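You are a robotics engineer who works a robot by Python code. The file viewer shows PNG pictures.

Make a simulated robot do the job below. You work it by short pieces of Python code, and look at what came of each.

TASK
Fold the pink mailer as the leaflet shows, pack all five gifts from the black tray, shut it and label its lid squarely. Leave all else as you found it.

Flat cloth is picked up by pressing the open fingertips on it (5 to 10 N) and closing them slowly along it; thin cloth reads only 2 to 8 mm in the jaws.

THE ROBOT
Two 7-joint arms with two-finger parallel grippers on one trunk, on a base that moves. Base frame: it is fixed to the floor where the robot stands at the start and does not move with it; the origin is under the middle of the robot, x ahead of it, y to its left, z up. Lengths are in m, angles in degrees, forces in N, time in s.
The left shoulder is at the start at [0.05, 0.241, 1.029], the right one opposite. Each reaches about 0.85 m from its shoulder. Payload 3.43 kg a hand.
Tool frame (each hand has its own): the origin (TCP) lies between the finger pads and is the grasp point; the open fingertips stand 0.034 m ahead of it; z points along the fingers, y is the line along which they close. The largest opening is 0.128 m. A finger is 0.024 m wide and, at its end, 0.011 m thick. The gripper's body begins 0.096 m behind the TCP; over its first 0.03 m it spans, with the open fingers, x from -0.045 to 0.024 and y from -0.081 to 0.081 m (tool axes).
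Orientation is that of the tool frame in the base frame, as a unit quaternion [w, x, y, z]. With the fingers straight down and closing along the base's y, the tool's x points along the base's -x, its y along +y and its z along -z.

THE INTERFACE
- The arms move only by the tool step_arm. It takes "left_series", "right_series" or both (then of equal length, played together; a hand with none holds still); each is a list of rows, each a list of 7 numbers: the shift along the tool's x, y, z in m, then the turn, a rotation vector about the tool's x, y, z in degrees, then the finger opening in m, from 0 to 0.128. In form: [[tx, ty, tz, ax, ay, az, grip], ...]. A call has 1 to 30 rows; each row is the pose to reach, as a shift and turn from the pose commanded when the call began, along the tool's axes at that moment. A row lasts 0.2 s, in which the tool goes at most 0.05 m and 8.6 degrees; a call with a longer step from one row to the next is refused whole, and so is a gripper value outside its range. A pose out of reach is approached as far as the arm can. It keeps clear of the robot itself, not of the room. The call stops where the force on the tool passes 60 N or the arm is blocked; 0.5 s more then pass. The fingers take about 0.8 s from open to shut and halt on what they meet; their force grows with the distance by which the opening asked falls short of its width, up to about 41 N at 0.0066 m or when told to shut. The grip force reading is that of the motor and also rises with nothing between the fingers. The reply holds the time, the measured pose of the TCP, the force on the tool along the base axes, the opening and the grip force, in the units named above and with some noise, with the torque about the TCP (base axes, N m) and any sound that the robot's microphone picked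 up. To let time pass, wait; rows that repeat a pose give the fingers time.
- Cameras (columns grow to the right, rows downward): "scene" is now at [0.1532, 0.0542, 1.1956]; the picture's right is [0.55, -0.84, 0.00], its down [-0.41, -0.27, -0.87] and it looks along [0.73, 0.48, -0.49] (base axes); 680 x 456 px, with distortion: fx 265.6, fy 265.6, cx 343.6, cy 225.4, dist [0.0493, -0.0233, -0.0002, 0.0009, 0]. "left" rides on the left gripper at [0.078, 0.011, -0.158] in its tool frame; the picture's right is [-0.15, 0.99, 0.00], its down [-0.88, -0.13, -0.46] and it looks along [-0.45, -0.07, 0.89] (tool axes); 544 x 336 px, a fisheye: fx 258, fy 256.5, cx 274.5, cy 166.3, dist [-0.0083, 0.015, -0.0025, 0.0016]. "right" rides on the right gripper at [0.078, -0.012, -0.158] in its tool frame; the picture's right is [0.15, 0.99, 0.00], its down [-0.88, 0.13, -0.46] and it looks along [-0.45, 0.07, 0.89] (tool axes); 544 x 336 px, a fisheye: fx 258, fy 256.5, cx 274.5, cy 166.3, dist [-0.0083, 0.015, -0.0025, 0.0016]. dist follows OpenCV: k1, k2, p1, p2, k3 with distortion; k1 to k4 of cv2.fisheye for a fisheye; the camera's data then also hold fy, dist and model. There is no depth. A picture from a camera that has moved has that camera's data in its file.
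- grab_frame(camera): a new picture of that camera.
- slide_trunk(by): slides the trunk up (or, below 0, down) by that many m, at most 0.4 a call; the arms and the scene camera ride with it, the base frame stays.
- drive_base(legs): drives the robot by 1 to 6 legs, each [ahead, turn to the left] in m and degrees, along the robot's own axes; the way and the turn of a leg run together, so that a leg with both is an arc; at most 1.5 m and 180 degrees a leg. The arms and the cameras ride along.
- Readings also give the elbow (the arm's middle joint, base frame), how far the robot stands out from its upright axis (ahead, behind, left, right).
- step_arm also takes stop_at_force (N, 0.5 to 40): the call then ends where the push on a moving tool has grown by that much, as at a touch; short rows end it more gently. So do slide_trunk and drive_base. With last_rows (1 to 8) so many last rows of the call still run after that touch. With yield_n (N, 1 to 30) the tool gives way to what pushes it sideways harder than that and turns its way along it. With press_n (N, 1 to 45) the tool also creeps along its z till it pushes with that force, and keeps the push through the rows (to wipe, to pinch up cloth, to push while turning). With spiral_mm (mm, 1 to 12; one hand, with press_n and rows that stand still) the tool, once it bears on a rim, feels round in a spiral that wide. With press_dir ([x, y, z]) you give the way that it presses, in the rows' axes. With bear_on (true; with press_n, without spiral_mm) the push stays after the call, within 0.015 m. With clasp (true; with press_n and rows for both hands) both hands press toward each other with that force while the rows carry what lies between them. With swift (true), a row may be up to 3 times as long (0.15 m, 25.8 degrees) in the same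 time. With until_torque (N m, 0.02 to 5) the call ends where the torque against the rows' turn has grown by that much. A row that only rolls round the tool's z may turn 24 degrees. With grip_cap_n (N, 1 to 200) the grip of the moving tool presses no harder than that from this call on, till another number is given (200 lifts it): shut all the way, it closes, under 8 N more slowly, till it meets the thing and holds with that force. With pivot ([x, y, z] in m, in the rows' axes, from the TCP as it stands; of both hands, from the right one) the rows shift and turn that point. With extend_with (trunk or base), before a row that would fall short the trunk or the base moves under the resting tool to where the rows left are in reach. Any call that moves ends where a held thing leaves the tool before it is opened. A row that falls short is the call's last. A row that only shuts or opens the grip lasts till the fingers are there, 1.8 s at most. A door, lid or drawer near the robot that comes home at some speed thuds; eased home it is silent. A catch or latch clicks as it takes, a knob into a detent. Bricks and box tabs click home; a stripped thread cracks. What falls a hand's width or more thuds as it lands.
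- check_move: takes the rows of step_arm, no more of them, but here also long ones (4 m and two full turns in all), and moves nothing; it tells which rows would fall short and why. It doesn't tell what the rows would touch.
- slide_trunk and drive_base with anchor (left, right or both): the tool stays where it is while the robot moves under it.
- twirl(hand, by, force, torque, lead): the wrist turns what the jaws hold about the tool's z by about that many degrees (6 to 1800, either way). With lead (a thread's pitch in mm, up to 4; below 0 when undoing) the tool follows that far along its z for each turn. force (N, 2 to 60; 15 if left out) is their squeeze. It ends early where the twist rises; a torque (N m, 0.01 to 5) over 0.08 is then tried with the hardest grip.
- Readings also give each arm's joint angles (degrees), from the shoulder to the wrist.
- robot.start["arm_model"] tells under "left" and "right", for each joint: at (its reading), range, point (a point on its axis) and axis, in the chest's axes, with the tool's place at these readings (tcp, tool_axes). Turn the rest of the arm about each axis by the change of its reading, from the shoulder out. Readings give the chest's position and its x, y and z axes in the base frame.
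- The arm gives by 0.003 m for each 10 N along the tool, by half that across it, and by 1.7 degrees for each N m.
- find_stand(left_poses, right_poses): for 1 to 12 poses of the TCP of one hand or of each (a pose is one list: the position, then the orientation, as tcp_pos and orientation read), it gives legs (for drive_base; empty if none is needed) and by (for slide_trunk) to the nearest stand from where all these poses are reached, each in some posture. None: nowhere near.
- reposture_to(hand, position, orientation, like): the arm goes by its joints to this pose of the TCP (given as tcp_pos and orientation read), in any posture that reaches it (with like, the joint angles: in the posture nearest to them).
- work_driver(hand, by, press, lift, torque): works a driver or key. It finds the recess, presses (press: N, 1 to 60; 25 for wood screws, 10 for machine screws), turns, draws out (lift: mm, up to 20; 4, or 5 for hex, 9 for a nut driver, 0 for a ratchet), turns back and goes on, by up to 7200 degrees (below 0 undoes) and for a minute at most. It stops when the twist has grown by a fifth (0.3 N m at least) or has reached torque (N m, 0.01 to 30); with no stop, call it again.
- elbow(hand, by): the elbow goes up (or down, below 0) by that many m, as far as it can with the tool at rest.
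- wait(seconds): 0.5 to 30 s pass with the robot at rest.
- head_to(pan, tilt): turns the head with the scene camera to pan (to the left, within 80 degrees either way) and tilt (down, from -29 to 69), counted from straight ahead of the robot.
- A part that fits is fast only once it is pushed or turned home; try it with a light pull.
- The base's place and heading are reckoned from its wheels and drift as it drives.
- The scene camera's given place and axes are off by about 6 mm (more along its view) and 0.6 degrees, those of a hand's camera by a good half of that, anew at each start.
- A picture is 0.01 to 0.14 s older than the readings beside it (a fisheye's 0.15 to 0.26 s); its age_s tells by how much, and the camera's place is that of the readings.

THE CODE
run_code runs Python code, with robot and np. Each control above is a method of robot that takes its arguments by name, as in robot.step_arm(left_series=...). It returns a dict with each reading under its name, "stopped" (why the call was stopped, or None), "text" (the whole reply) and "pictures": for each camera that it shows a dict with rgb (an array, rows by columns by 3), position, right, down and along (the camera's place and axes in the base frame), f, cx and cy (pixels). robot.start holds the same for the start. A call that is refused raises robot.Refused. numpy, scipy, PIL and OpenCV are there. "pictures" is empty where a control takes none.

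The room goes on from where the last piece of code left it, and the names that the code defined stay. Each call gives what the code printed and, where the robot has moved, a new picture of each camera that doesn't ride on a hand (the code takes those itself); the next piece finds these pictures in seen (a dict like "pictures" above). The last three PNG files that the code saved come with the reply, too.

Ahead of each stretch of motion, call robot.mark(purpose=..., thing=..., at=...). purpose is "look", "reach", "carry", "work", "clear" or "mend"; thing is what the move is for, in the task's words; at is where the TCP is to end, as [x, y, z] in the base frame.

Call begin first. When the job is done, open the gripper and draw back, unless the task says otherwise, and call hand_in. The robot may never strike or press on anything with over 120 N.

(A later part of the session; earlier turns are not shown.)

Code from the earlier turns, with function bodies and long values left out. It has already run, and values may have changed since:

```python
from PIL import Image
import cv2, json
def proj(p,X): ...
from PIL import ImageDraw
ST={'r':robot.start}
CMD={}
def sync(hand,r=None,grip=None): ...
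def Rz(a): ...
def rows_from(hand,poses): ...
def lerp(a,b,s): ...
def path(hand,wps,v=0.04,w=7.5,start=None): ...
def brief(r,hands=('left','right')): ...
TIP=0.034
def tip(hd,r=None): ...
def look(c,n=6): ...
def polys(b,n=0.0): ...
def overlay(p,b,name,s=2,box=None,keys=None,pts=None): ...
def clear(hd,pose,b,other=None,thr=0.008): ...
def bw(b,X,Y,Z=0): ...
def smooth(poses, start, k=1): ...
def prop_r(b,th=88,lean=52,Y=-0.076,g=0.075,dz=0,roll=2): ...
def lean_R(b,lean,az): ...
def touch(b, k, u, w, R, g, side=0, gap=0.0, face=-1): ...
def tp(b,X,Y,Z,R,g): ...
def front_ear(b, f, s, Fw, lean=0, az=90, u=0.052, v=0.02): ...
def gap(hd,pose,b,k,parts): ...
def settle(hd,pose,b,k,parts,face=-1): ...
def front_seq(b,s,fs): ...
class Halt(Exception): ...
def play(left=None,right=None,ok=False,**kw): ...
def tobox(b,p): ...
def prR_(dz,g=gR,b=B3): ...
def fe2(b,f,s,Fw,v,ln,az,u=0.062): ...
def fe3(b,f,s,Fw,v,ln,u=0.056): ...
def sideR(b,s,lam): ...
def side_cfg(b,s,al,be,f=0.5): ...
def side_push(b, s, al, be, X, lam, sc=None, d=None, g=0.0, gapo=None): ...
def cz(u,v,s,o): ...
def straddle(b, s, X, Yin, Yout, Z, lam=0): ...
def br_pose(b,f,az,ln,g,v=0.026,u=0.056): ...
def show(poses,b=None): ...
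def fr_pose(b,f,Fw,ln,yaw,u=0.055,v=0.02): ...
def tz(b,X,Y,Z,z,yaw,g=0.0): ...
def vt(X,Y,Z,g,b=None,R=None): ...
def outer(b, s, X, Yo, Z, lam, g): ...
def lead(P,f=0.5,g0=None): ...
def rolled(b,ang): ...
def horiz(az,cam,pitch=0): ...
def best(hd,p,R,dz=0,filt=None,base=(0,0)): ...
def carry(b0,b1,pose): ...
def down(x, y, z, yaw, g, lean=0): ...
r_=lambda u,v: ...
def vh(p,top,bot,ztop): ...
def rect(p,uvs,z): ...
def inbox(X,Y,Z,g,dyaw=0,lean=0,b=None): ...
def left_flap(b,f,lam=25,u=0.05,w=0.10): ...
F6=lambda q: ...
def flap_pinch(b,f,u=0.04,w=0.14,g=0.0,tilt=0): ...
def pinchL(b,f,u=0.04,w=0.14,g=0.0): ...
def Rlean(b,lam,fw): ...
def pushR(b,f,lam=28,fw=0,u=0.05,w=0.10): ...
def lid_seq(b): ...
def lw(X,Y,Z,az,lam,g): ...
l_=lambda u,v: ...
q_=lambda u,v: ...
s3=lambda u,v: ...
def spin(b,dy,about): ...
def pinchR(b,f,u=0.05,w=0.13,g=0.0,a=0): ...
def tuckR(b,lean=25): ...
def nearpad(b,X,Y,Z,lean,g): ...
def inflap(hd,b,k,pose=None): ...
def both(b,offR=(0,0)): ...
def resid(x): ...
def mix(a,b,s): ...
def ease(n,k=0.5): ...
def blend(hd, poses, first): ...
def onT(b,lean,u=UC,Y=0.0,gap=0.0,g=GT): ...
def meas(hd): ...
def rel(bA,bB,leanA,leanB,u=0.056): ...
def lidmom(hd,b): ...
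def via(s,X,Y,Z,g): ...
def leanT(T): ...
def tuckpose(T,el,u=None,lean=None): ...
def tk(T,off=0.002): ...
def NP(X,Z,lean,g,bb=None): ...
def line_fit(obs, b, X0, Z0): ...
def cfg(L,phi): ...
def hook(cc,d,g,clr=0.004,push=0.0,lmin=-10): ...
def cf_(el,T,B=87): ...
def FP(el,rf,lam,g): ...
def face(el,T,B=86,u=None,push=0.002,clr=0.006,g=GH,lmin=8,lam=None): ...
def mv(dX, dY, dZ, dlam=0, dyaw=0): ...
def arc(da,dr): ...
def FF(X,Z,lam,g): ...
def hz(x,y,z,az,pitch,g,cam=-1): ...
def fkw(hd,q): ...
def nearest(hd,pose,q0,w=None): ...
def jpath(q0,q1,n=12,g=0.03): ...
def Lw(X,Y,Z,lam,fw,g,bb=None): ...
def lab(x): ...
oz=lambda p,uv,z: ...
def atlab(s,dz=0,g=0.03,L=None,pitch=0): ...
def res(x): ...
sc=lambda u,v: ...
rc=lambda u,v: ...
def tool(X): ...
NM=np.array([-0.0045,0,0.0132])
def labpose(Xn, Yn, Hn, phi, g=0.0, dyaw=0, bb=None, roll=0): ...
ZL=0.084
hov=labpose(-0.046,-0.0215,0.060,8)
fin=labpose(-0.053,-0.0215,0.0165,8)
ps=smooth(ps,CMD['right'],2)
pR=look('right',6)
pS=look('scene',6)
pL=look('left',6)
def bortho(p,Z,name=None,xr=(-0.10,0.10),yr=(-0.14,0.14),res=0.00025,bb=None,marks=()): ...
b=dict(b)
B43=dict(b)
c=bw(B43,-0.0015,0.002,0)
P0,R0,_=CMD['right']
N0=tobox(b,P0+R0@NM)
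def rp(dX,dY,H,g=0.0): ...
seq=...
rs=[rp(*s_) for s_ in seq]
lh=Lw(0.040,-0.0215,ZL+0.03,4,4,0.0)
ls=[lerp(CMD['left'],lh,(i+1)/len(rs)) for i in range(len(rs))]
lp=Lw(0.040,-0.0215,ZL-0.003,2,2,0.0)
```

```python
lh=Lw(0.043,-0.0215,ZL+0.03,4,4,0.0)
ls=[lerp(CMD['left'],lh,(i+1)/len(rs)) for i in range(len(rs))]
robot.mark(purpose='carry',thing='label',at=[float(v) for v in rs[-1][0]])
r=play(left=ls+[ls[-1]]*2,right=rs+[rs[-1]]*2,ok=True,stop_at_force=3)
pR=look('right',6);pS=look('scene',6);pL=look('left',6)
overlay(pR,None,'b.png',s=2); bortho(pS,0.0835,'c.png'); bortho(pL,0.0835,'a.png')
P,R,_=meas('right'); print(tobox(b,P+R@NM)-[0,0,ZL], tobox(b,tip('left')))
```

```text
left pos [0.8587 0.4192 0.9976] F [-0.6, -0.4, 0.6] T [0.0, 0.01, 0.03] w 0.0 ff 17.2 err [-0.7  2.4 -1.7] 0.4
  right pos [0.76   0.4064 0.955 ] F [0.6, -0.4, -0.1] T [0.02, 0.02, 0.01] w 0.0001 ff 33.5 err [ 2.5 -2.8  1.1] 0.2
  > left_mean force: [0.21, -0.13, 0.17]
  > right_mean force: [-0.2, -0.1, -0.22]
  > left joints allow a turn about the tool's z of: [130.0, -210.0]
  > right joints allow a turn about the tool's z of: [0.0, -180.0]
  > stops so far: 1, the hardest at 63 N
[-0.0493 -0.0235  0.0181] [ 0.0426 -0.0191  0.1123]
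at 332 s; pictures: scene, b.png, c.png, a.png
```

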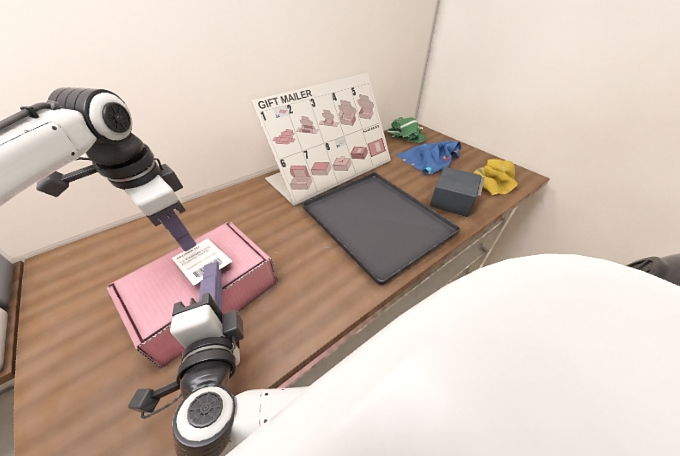

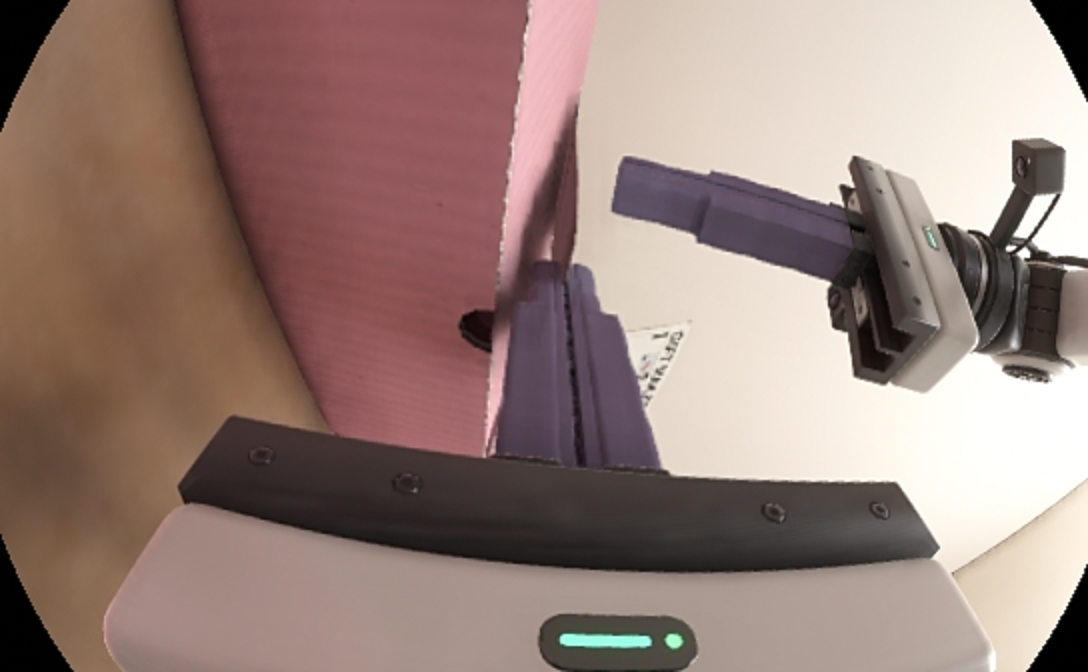

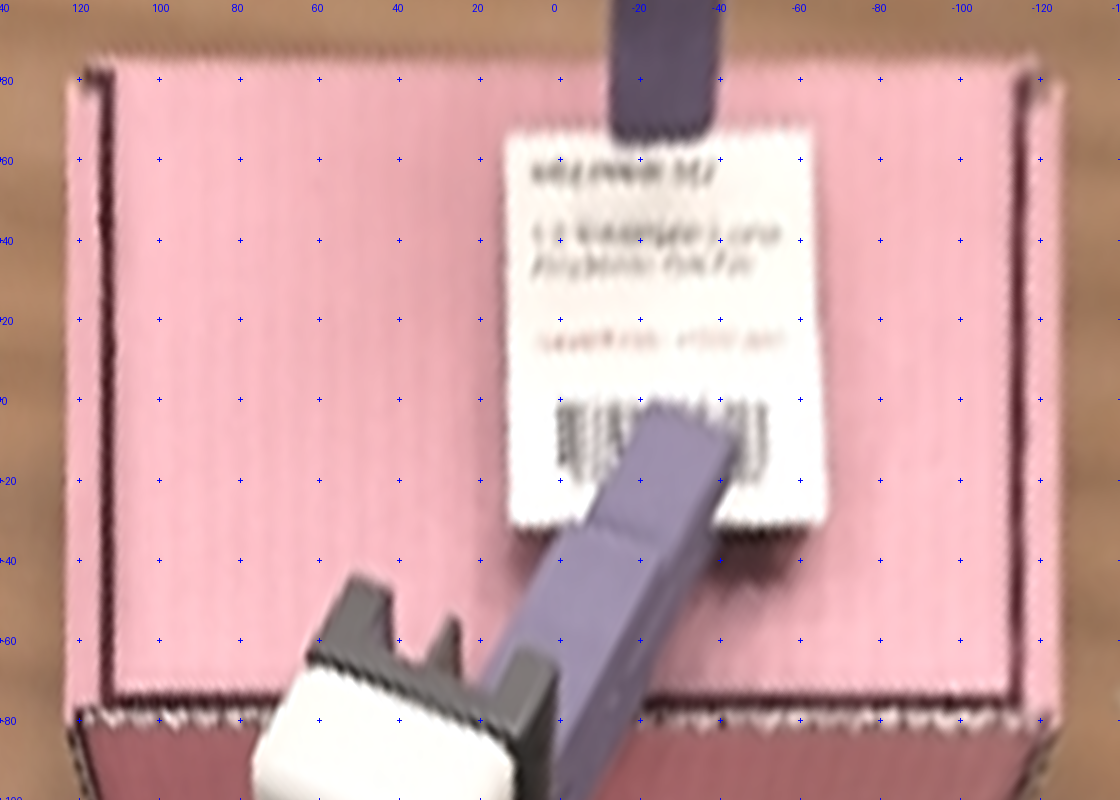

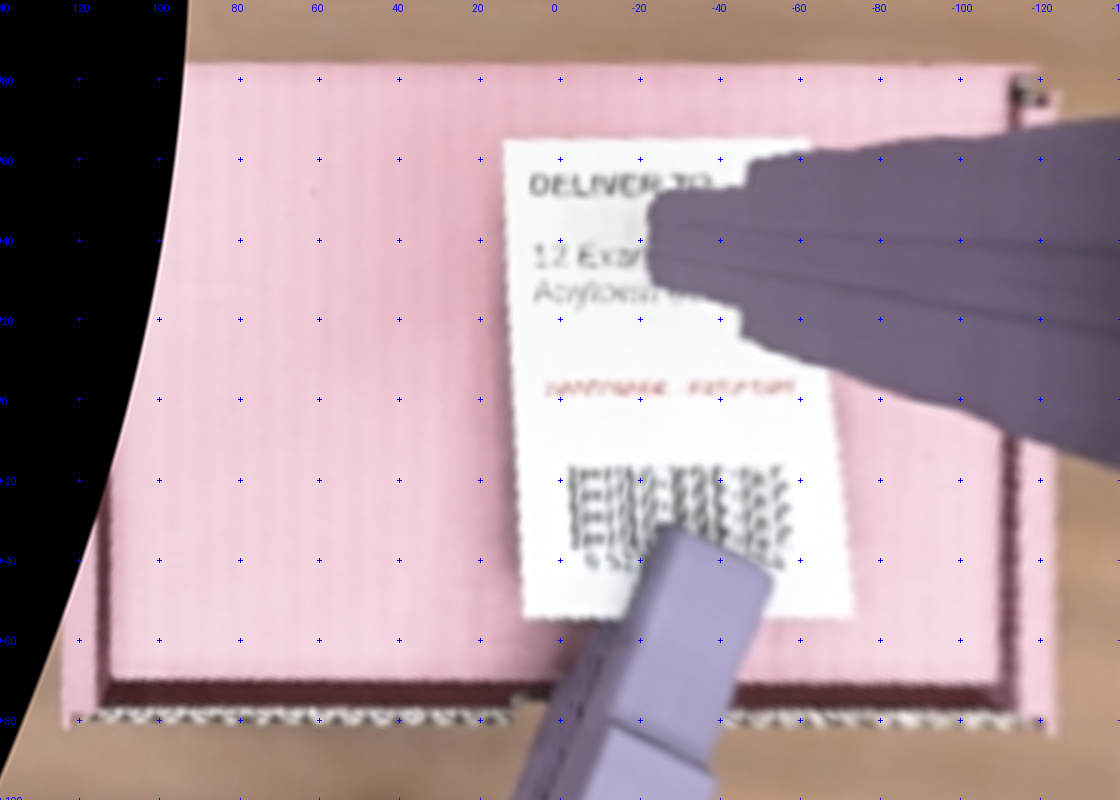

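```python
sync('left',ST['r'],grip=0.0); sync('right',ST['r'],grip=0.0)
lp=Lw(0.046,-0.0225,ZL+0.003,1,1,0.0)
robot.mark(purpose='work',thing='label',at=[float(v) for v in Lw(0.046,-0.0225,ZL,1,1,0.0)[0]])
r=play(left=path('left',[lp],v=0.007),ok=True)
print(tobox(b,tip('left')))
r=play(left=[CMD['left']]*4,ok=True,press_n=6,bear_on=True)
print(tobox(b,tip('left')))
pR=look('right',4);pS=look('scene',4);pL=look('left',4)
overlay(pR,None,'b.png',s=2); bortho(pS,0.0835,'c.png'); bortho(pL,0.0835,'a.png')
```

```text
left pos [0.8618 0.4151 0.9749] F [-0.8, -0.6, 1.2] T [-0.02, 0.0, -0.07] w 0.0 ff 16.9 err [-2.8  0.3  2.4] 0.5
  > left hand out of reach, approached as far as the arm can: row 4 (row 4: the arm would meet the robot's body; short by 0.003 m and 1.0 degrees)
  > left joints allow a turn about the tool's z of: [120.0, -80.0]
  > stops so far: 1, the hardest at 63 N
[ 0.0435 -0.022   0.0894]
  left pos [0.8622 0.4149 0.9702] F [-0.6, 1.0, 5.1] T [0.08, 0.04, -0.02] w 0.0 ff 17.5 err [0. 0. 0.] 0.0
  > left_mean force: [-0.07, -0.04, 0.92]
  > left_still pressing with: 6
  > right_mean force: [0.54, -0.03, -0.42]
  > left joints allow a turn about the tool's z of: [120.0, 0.0]
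  > stops so far: 1, the hardest at 63 N
[ 0.044  -0.0223  0.0847]
at 334 s; pictures: scene, b.png, c.png, a.png
```

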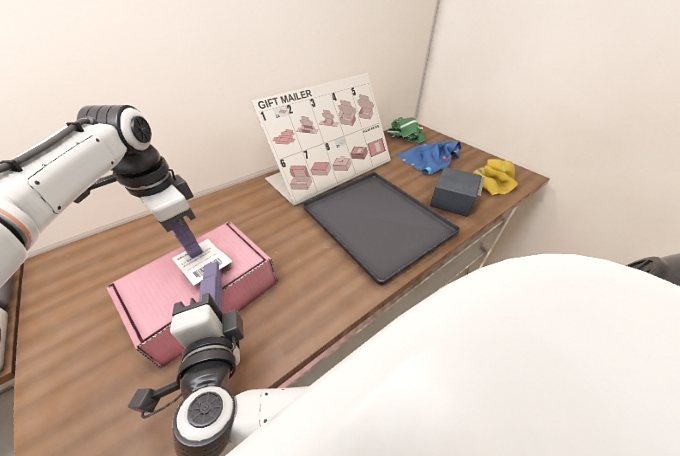

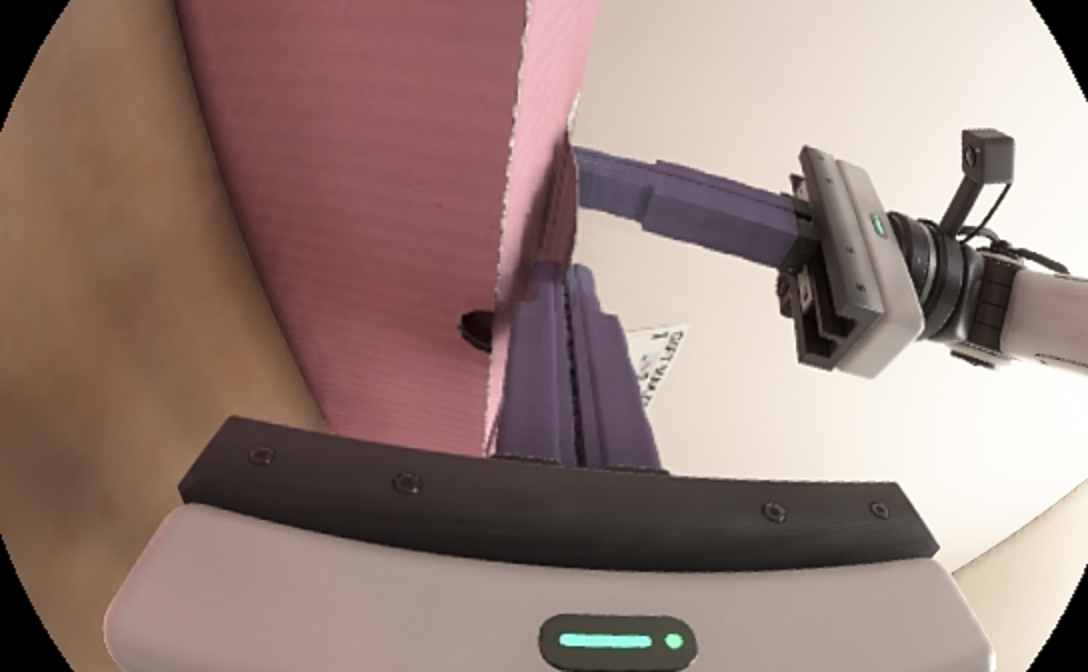

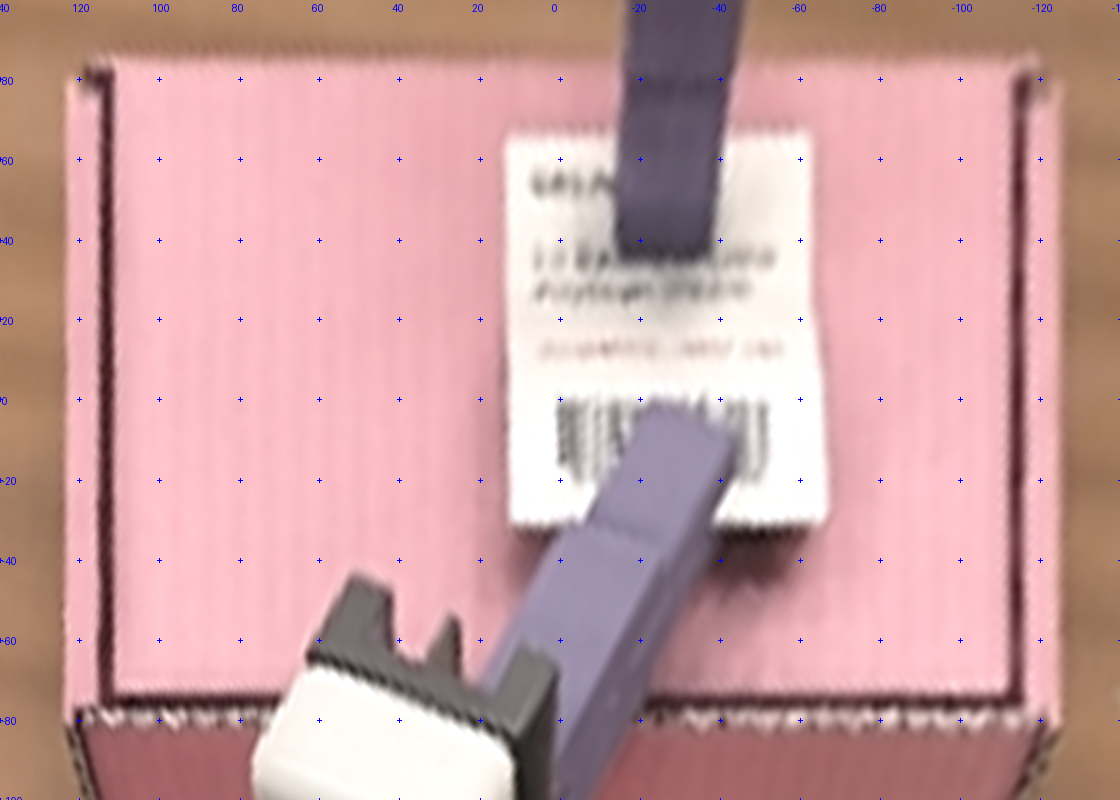

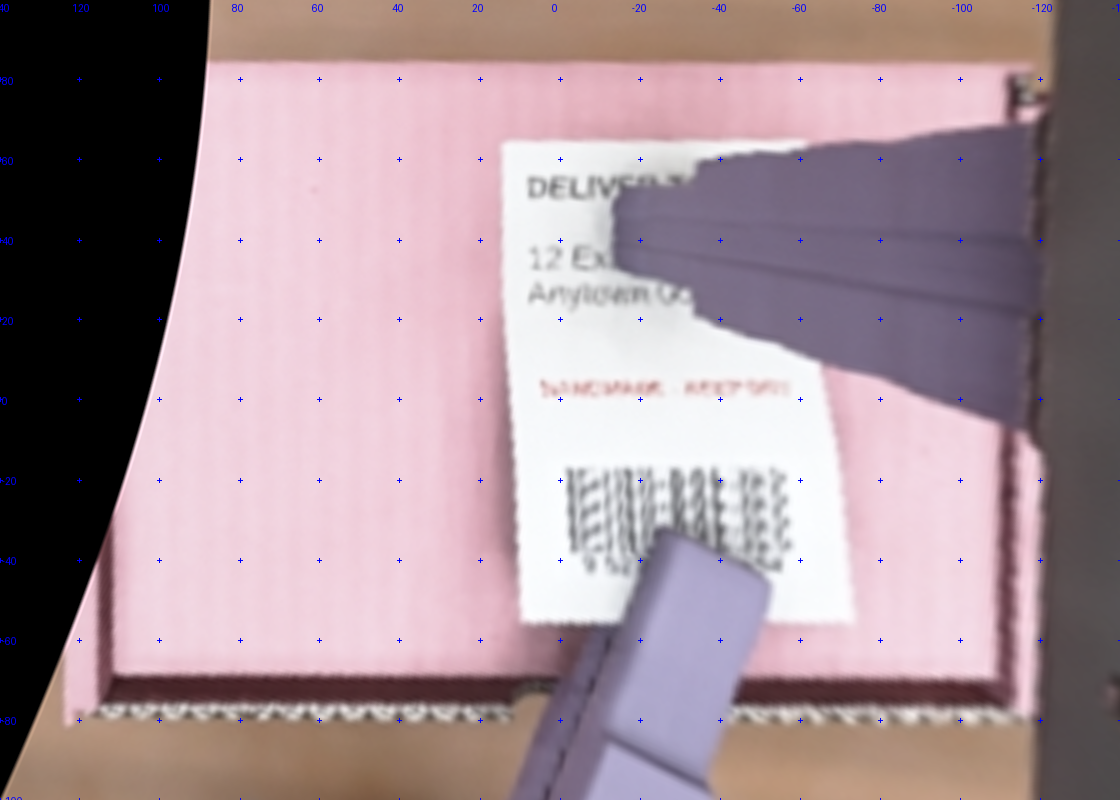

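```python
sync('right',ST['r'],grip=0.0)
P0,R0,_=CMD['right']; Rb=Rz(b['yaw'])
def rq(dX,dY,dZ,g): return (P0+Rb@np.array([dX,dY,dZ]),R0,g)
rs=[rq(0,0,0.001,0.007),rq(0,0,0.002,0.007),rq(0,0,0.002,0.007),rq(0,0,0.002,0.007)]+[rq(-0.005*i,0.001*i,0.002+0.0003*i,0.007) for i in range(1,10)]
for q in (rs[3],rs[8],rs[-1]): print(clear('right',q,b,meas('left'),0.006))
robot.mark(purpose='clear',thing='label',at=[float(v) for v in rs[-1][0]])
r=play(right=rs,ok=True,stop_at_force=3)
pR=look('right',4);pS=look('scene',4);pL=look('left',4)
overlay(pR,None,'b.png',s=2); bortho(pS,0.0835,'c.png'); bortho(pL,0.0835,'a.png'); brief(r); print(r['left_joint angles'],r['left_elbow'] if 'left_elbow' in r else '')
```

```text
{'f-2/F': 4.0, 'f-1/lid': 3.5, 'f-2/lid': 2.9, 'f-2/T': 4.9}
{'f-1/lid': 5.2}
{'f-1/F': 5.3}
  right pos [0.7593 0.4061 0.9569] F [0.6, -0.3, -0.3] T [0.01, 0.01, -0.03] w 0.0065 ff 0.0 err [0. 0. 0.] 0.0
  > left_still pressing with: 6
  > right joints allow a turn about the tool's z of: [0.0, -180.0]
  > stops so far: 1, the hardest at 63 N
  > stopped in row 3 (right hand): the force on the tool changed by as much as was asked; the commanded pose now lies on the row's line, as far along as the tool got
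  STOPPED stopped in row 3 (right hand): the force on the tool changed by as much as was asked; the commanded pose now lies on the row's line, as far along as the tool got
  left pos [0.8622 0.4149 0.97  ] F [0.3, -0.8, 6.0] T [0.05, -0.01, 0.03] w 0.0 ff 16.6 err [ 0.   0.  -0.2] 0.1
  right pos [0.7593 0.4061 0.9569] F [0.6, -0.3, -0.3] T [0.01, 0.01, -0.03] w 0.0065 ff 0.0 err [0. 0. 0.] 0.0
  > left_still pressing with: 6
  > right joints allow a turn about the tool's z of: [0.0, -180.0]
  > stops so far: 1, the hardest at 63 N
  > stopped in row 3 (right hand): the force on the tool changed by as much as was asked; the commanded pose now lies on the row's line, as far along as the tool got
  STOPPED stopped in row 3 (right hand): the force on the tool changed by as much as was asked; the commanded pose now lies on the row's line, as far along as the tool got
[90.0, -17.4, -95.4, 17.7, 95.1, -86.2, -46.5] [0.5972, 0.5727, 1.2105]
at 335 s; pictures: scene, b.png, c.png, a.png
```

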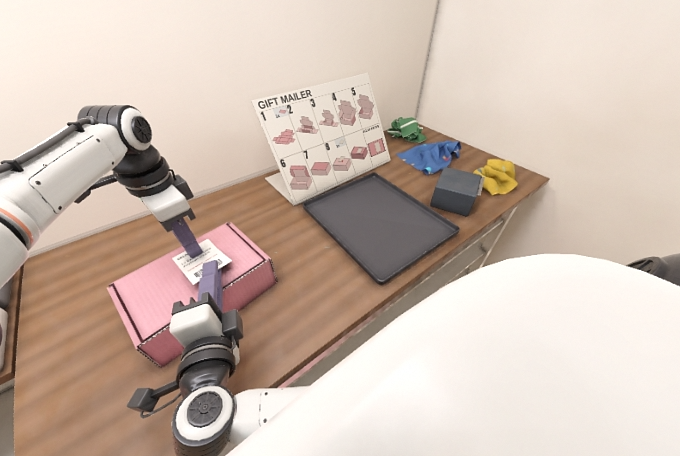

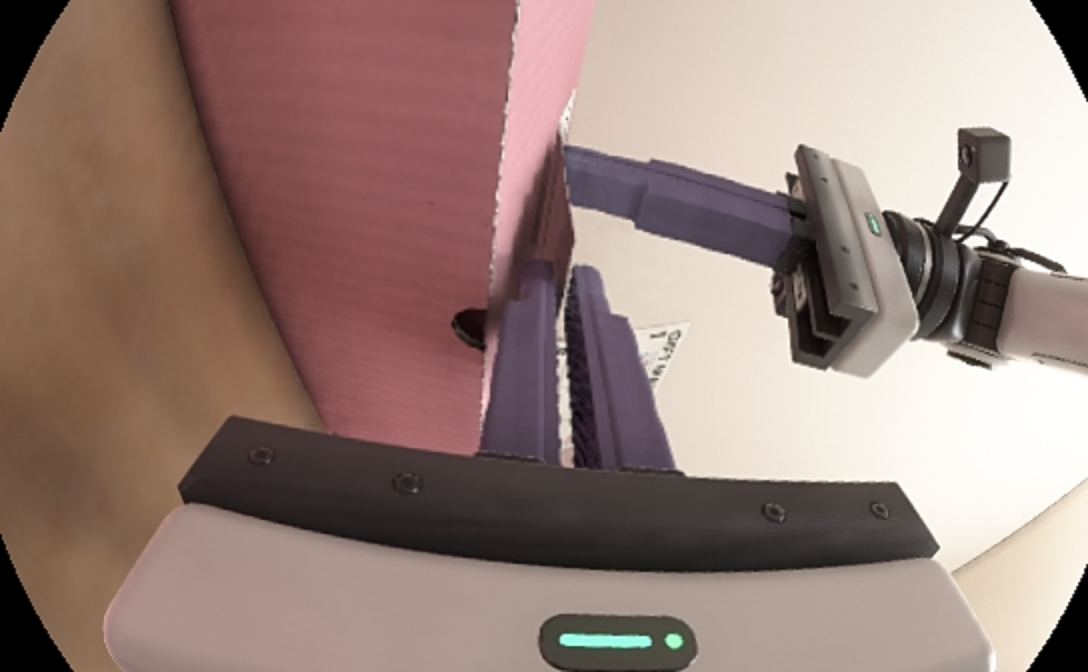

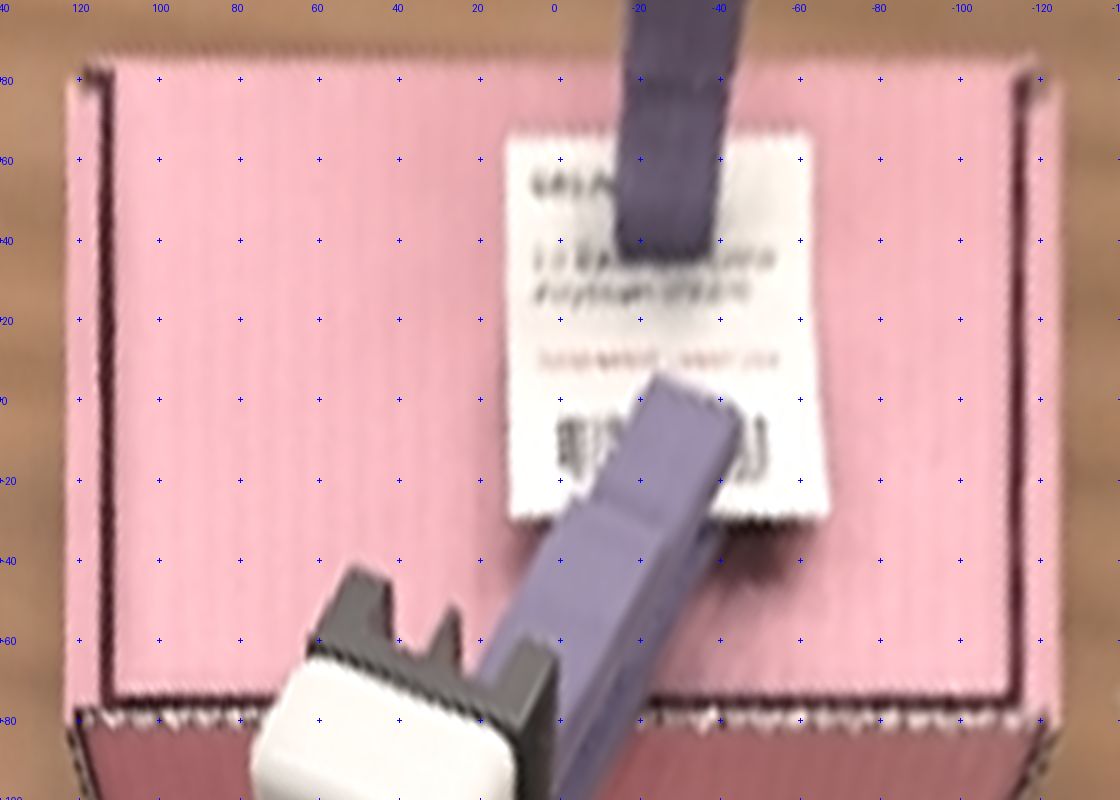

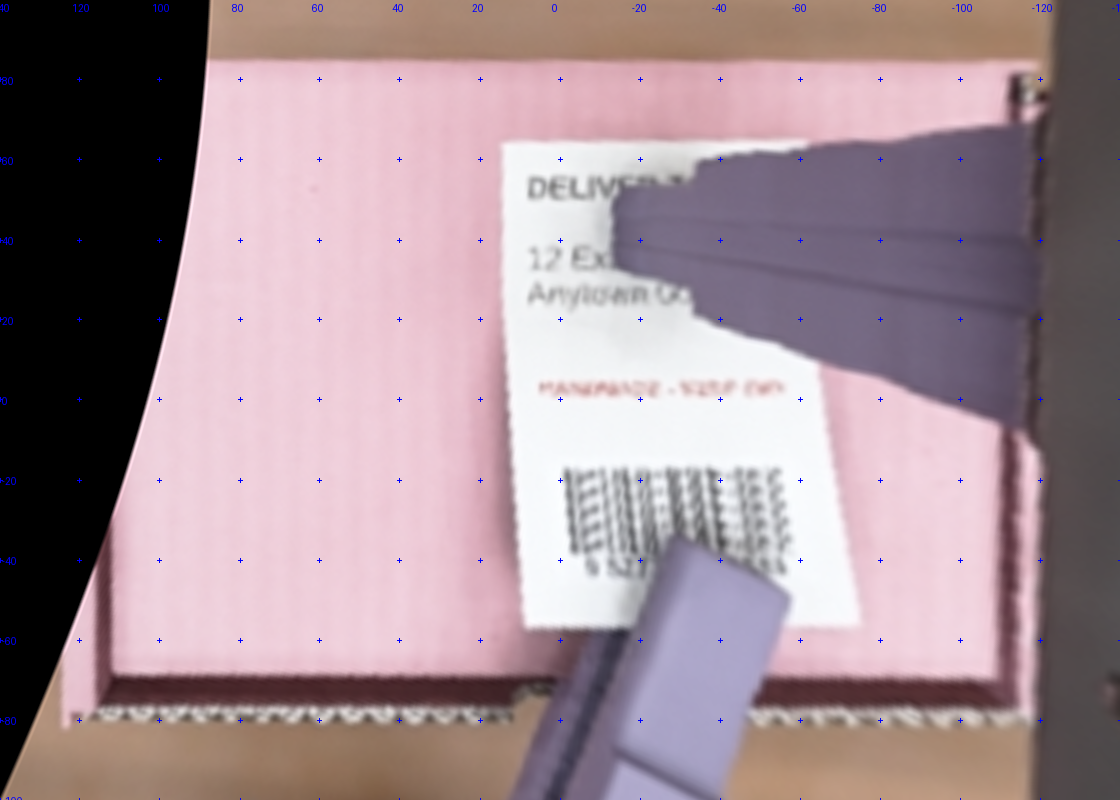

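```python
sync('right',ST['r'],grip=0.007)
P0,R0,_=CMD['right']
rs=[rq(-0.005*i,0.001*i,0.0003*i,0.007) for i in range(1,10)]
robot.mark(purpose='clear',thing='label',at=[float(v) for v in rs[-1][0]])
r=play(right=rs,ok=True,stop_at_force=4)
pR=look('right',4);pS=look('scene',4);pL=look('left',4)
overlay(pR,None,'b.png',s=2); bortho(pS,0.0835,'c.png'); bortho(pL,0.0835,'a.png'); brief(r,('left',))
```

```text
right pos [0.7159 0.4087 0.9576] F [-0.4, 0.5, 0.0] T [0.0, -0.03, -0.01] w 0.0065 ff 0.1 err [ 2.5  0.8 -2. ] 0.2
  > left_still pressing with: 6
  > right joints allow a turn about the tool's z of: [10.0, -160.0]
  > stops so far: 1, the hardest at 63 N
  left pos [0.8622 0.4149 0.97  ] F [-0.7, 0.2, 6.8] T [0.08, 0.03, 0.01] w 0.0 ff 17.1 err [ 0.   0.  -0.2] 0.1
  > left_still pressing with: 6
  > right joints allow a turn about the tool's z of: [10.0, -160.0]
  > stops so far: 1, the hardest at 63 N
at 338 s; pictures: scene, b.png, c.png, a.png
```

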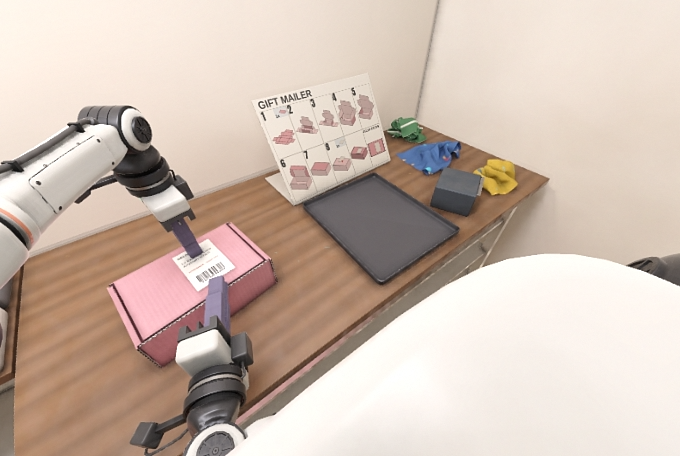

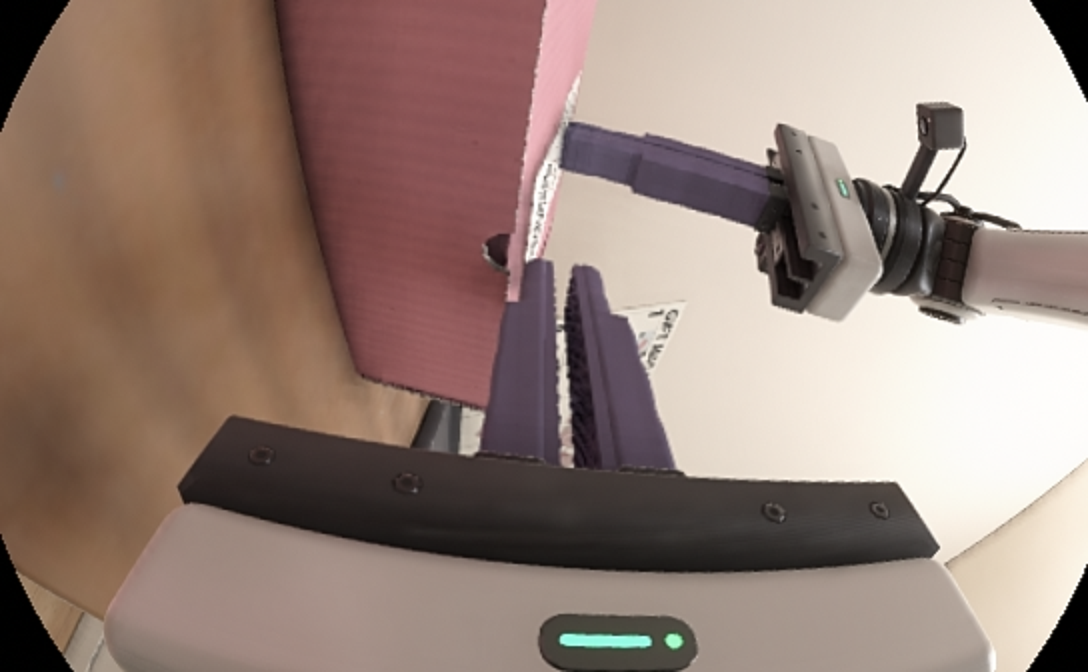

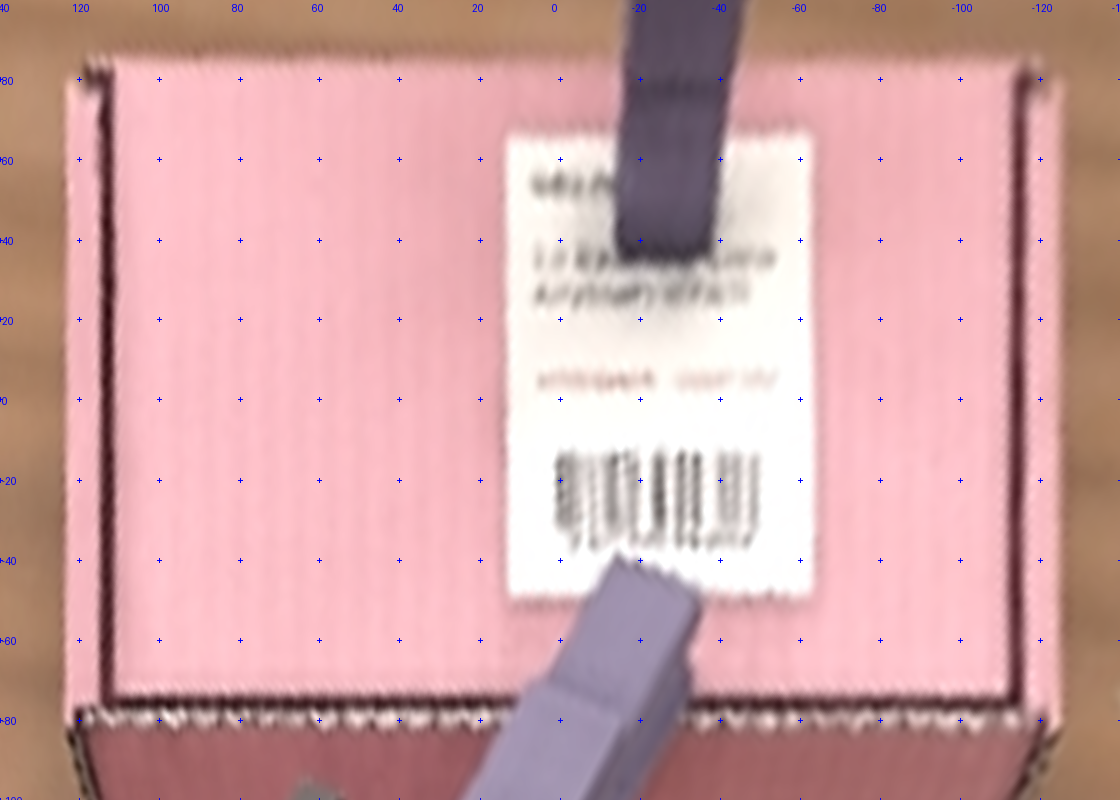

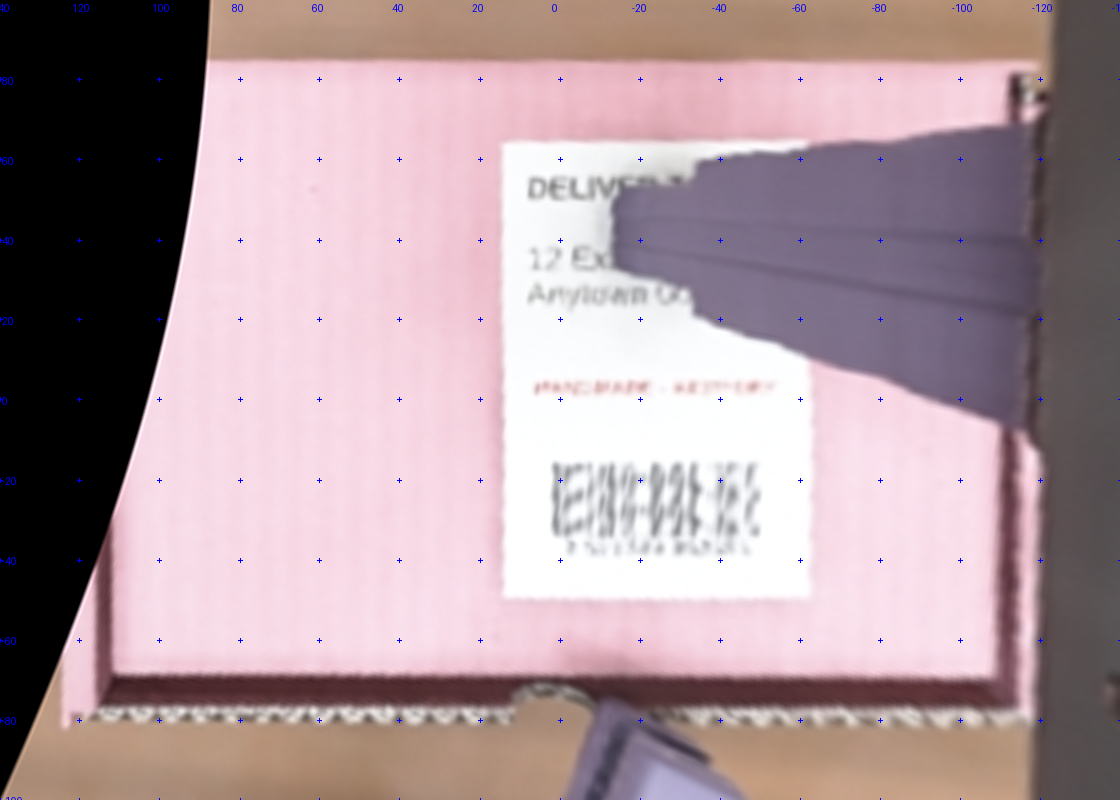

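```python
sync('right',ST['r'],grip=0.007); sync('left',ST['r'],grip=0.0)
P0,R0,_=CMD['right']
rw=[rq(-0.012,-0.02,0.012,0.007),rq(-0.025,-0.055,0.035,0.02),hz(0.675,0.27,1.03,-12,5,0.08,cam=1),hz(0.66,0.17,1.05,-8,3,0.128,cam=1)]
rs=smooth(path('right',rw,v=0.035),CMD['right'],1)
def hop(X,Y,lam,fw,start,h_=0.012,end=0.003):
    t0=tobox(b,start[0]+TIP*start[1][:,2])
    tgt=Lw(X,Y,ZL+end,lam,fw,0.0); up=np.array([0,0,1.0])
    a=(start[0]+up*h_*0.8,start[1],0.0); c=(tgt[0]+up*(h_-end),tgt[1],0.0)
    m1=lerp(a,c,0.4); m1=(m1[0]+up*0.002,m1[1],0.0); m2=lerp(a,c,0.85)
    return [a,m1,m2,lerp(c,tgt,0.45),tgt]
l1=hop(0.0085,-0.0235,3,3,CMD['left'])
n=max(len(rs),len(l1)); print(len(rs))
L1=[CMD['left']]*(n-len(l1))+l1
for ql,qr in zip(L1,rs): print(np.round(tobox(b,ql[0]+TIP*ql[1][:,2]),3),np.round(qr[0],3),clear('right',qr,b,ql,0.01))
l2=hop(-0.030,-0.0235,3,3,l1[-1])
print(robot.check_move(left_series=rows_from('left',L1+l2),right_series=rows_from('right',rs+[rs[-1]]*len(l2)))['text'])
```

```text
9
[ 0.044 -0.022  0.085] [0.708 0.388 0.969] {}
[ 0.044 -0.022  0.085] [0.704 0.369 0.981] {}
[ 0.044 -0.022  0.085] [0.699 0.348 0.993] {}
[ 0.044 -0.022  0.085] [0.692 0.324 1.005] {}
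[ 0.044 -0.022  0.094] [0.683 0.297 1.018] {}
[ 0.03  -0.023  0.097] [0.676 0.268 1.029] {}
[ 0.014 -0.023  0.096] [0.67  0.237 1.037] {}
[ 0.009 -0.024  0.092] [0.665 0.203 1.043] {}
[ 0.008 -0.023  0.087] [0.66 0.17 1.05] {}
right hand would fall short: row 7, 8, 9, 10, 11, 12, 13, 14 (row 7: joint 4 at its end (1 is at the shoulder); short by 0.012 m and 1.0 degrees; the last pose is in reach with the trunk moved by -0.35 m; with extend_with the robot looks for a place from which the rows are in reach)
at 338 s; pictures: scene
```

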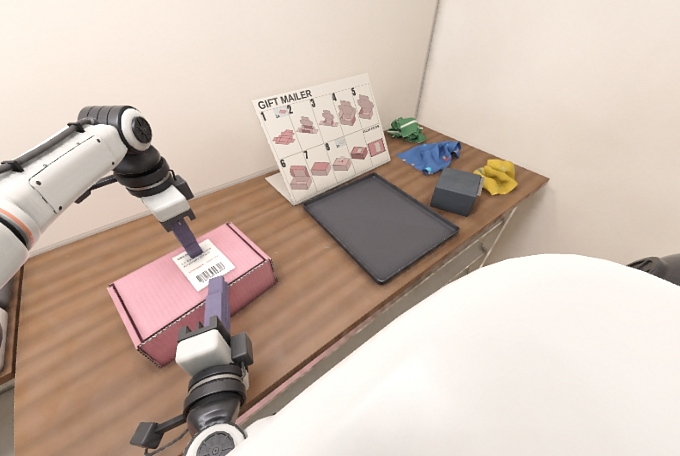

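```python
rw=[rq(-0.010,-0.02,0.012,0.007),rq(-0.015,-0.055,0.035,0.02),hz(0.715,0.27,1.025,-12,6,0.08,cam=1),hz(0.72,0.17,1.04,-10,4,0.128,cam=1)]
rs=smooth(path('right',rw,v=0.035),CMD['right'],1)
n=max(len(rs),len(l1)); print(len(rs))
L1=[CMD['left']]*(n-len(l1))+l1
for ql,qr in zip(L1,rs): print(np.round(qr[0],3),round(qr[2],3),clear('right',qr,b,ql,0.015))
print(robot.check_move(left_series=rows_from('left',L1+l2),right_series=rows_from('right',rs+[rs[-1]]*len(l2)))['text'])
```

```text
9
[0.711 0.388 0.969] 0.009 {'f-1/F': 13.4}
[0.709 0.37  0.981] 0.013 {}
[0.71  0.35  0.992] 0.023 {}
[0.711 0.325 1.003] 0.04 {}
[0.713 0.297 1.014] 0.06 {}
[0.715 0.269 1.024] 0.079 {}
[0.717 0.237 1.03 ] 0.096 {}
[0.718 0.203 1.035] 0.112 {}
[0.72 0.17 1.04] 0.128 {}
every row is in reach
at 338 s; pictures: scene
```

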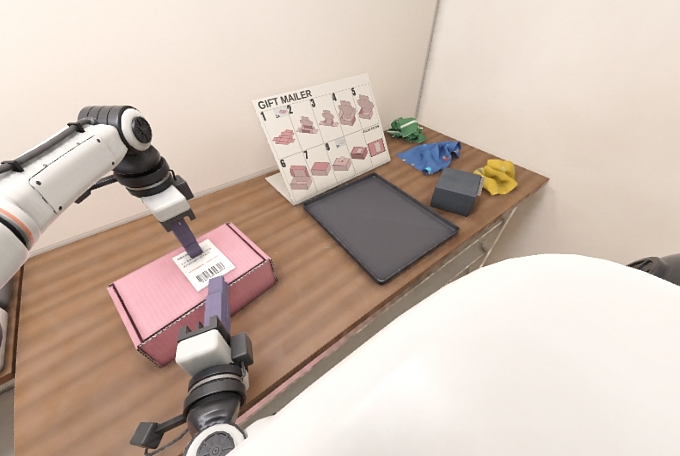

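```python
robot.mark(purpose='clear',thing='label',at=[float(v) for v in rs[-1][0]])
r=play(right=rs,ok=True)
sync('left',r,grip=0.0)
l1=hop(0.0085,-0.0235,3,3,CMD['left'],h_=0.013,end=0.004)
robot.mark(purpose='work',thing='label',at=[float(v) for v in Lw(0.0085,-0.0235,ZL,3,3,0.0)[0]])
r=play(left=l1); print(tobox(b,tip('left')))
r=play(left=[CMD['left']]*6,press_n=6); print(tobox(b,tip('left')))
pS=look('scene',4);pL=look('left',4)
bortho(pS,0.0835,'c.png'); bortho(pL,0.0835,'a.png')
```

```text
right pos [0.719  0.1713 1.0417] F [-0.1, 0.3, -0.6] T [-0.01, 0.03, -0.02] w 0.128 ff 0.1 err [-1.   1.3  1.7] 0.3
  > left_still pressing with: 6
  > right joints allow a turn about the tool's z of: [190.0, -180.0]
  > stops so far: 1, the hardest at 63 N
  left pos [0.8266 0.409  0.9694] F [-0.1, 0.0, 0.1] T [-0.02, 0.04, -0.01] w 0.0 ff 16.7 err [ 0.3  0.1 -4. ] 0.5
  > left joints allow a turn about the tool's z of: [140.0, -200.0]
  > stops so far: 1, the hardest at 63 N
[ 0.0087 -0.0233  0.084 ]
  left pos [0.8263 0.4085 0.9679] F [-0.4, 0.5, 5.6] T [0.08, 0.04, -0.03] w 0.0 ff 17.1 err [0. 0. 0.] 0.0
  > left_mean force: [-0.11, 0.13, 4.9]
  > right_mean force: [0.16, -0.03, 0.06]
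  > left joints allow a turn about the tool's z of: [140.0, -200.0]
  > stops so far: 1, the hardest at 63 N
[ 0.0083 -0.0238  0.0825]
at 343 s; pictures: scene, c.png, a.png
```

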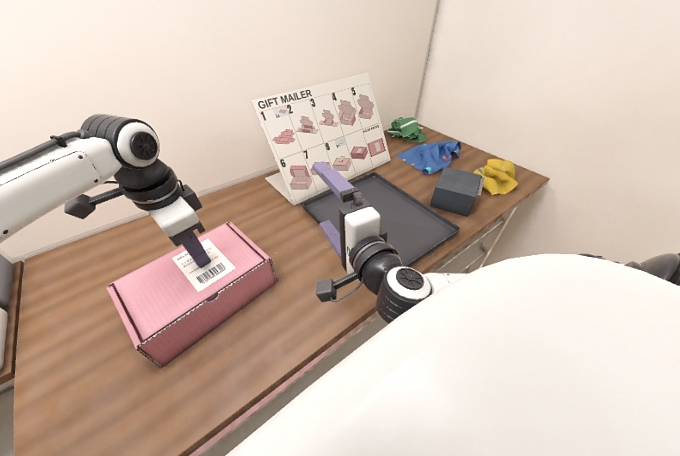

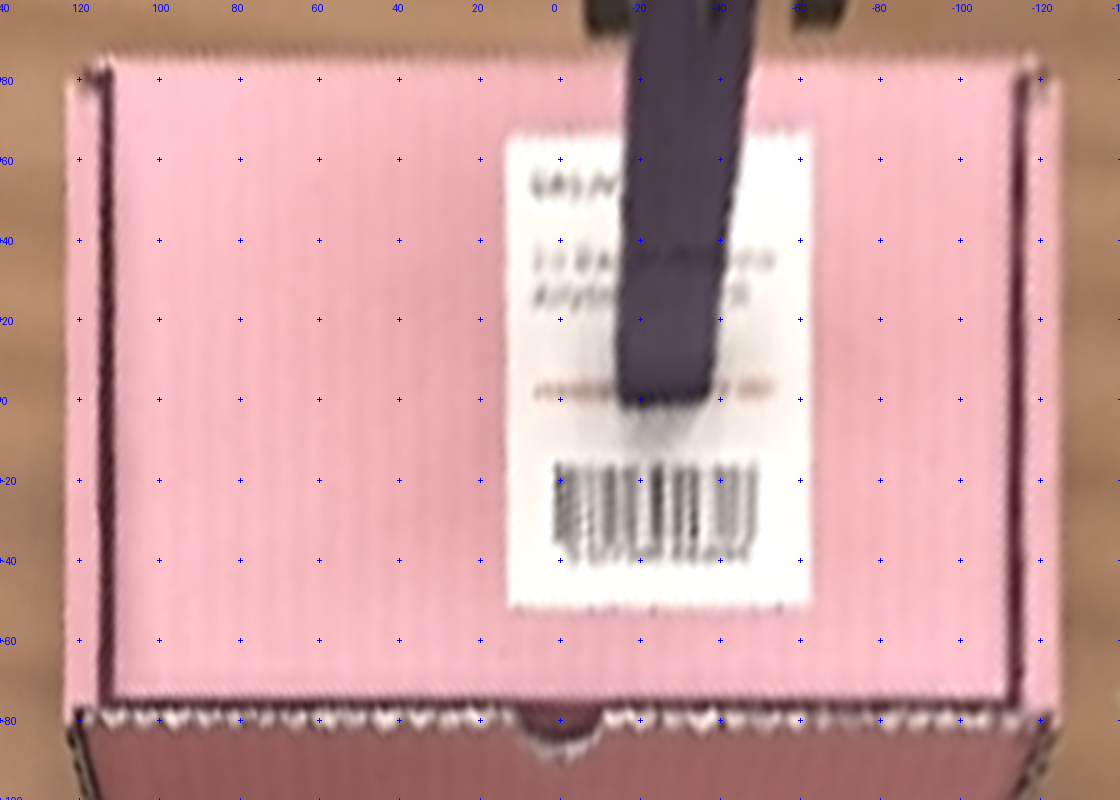

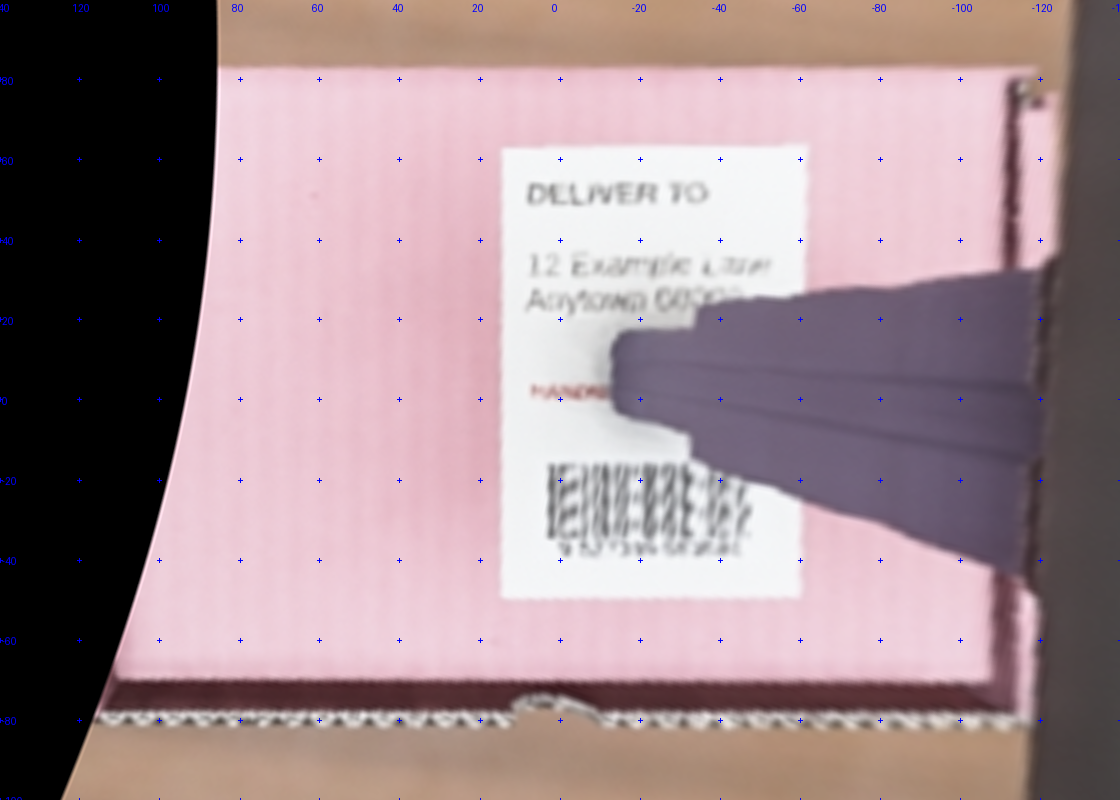

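```python
for k in ['DL','T','F','BL','FL']: print(k,[list(np.round(tobox(b,q)*1000).astype(int).tolist()) for q in polys(b)[k]])
overlay(pS,None,'c.png',s=6,box=(100,215,290,375)); overlay(pL,None,'a.png',s=2)
```

```text
DL [[82, 112, 83], [77, 112, 63], [62, 112, 43], [39, 113, 22], [17, 113, 7], [-36, 113, 6], [-65, 112, 81]]
T [[-70, -107, 81], [-72, -107, 19], [-72, -103, 9], [-72, -93, 5], [-72, 93, 5], [-72, 103, 9], [-72, 107, 19], [-70, 107, 81]]
F [[-79, 120, 0], [-78, 119, 83], [-78, 11, 83], [-78, 0, 72], [-78, -11, 83], [-78, -119, 83], [-79, -119, 0]]
BL [[79, 120, 3], [5, 120, 7], [8, 119, 69], [33, 119, 81], [84, 120, 82]]
FL [[-79, 120, 3], [-4, 120, 1], [-3, 119, 63], [-28, 119, 77], [-78, 120, 82]]
at 343 s; pictures: c.png, a.png
```

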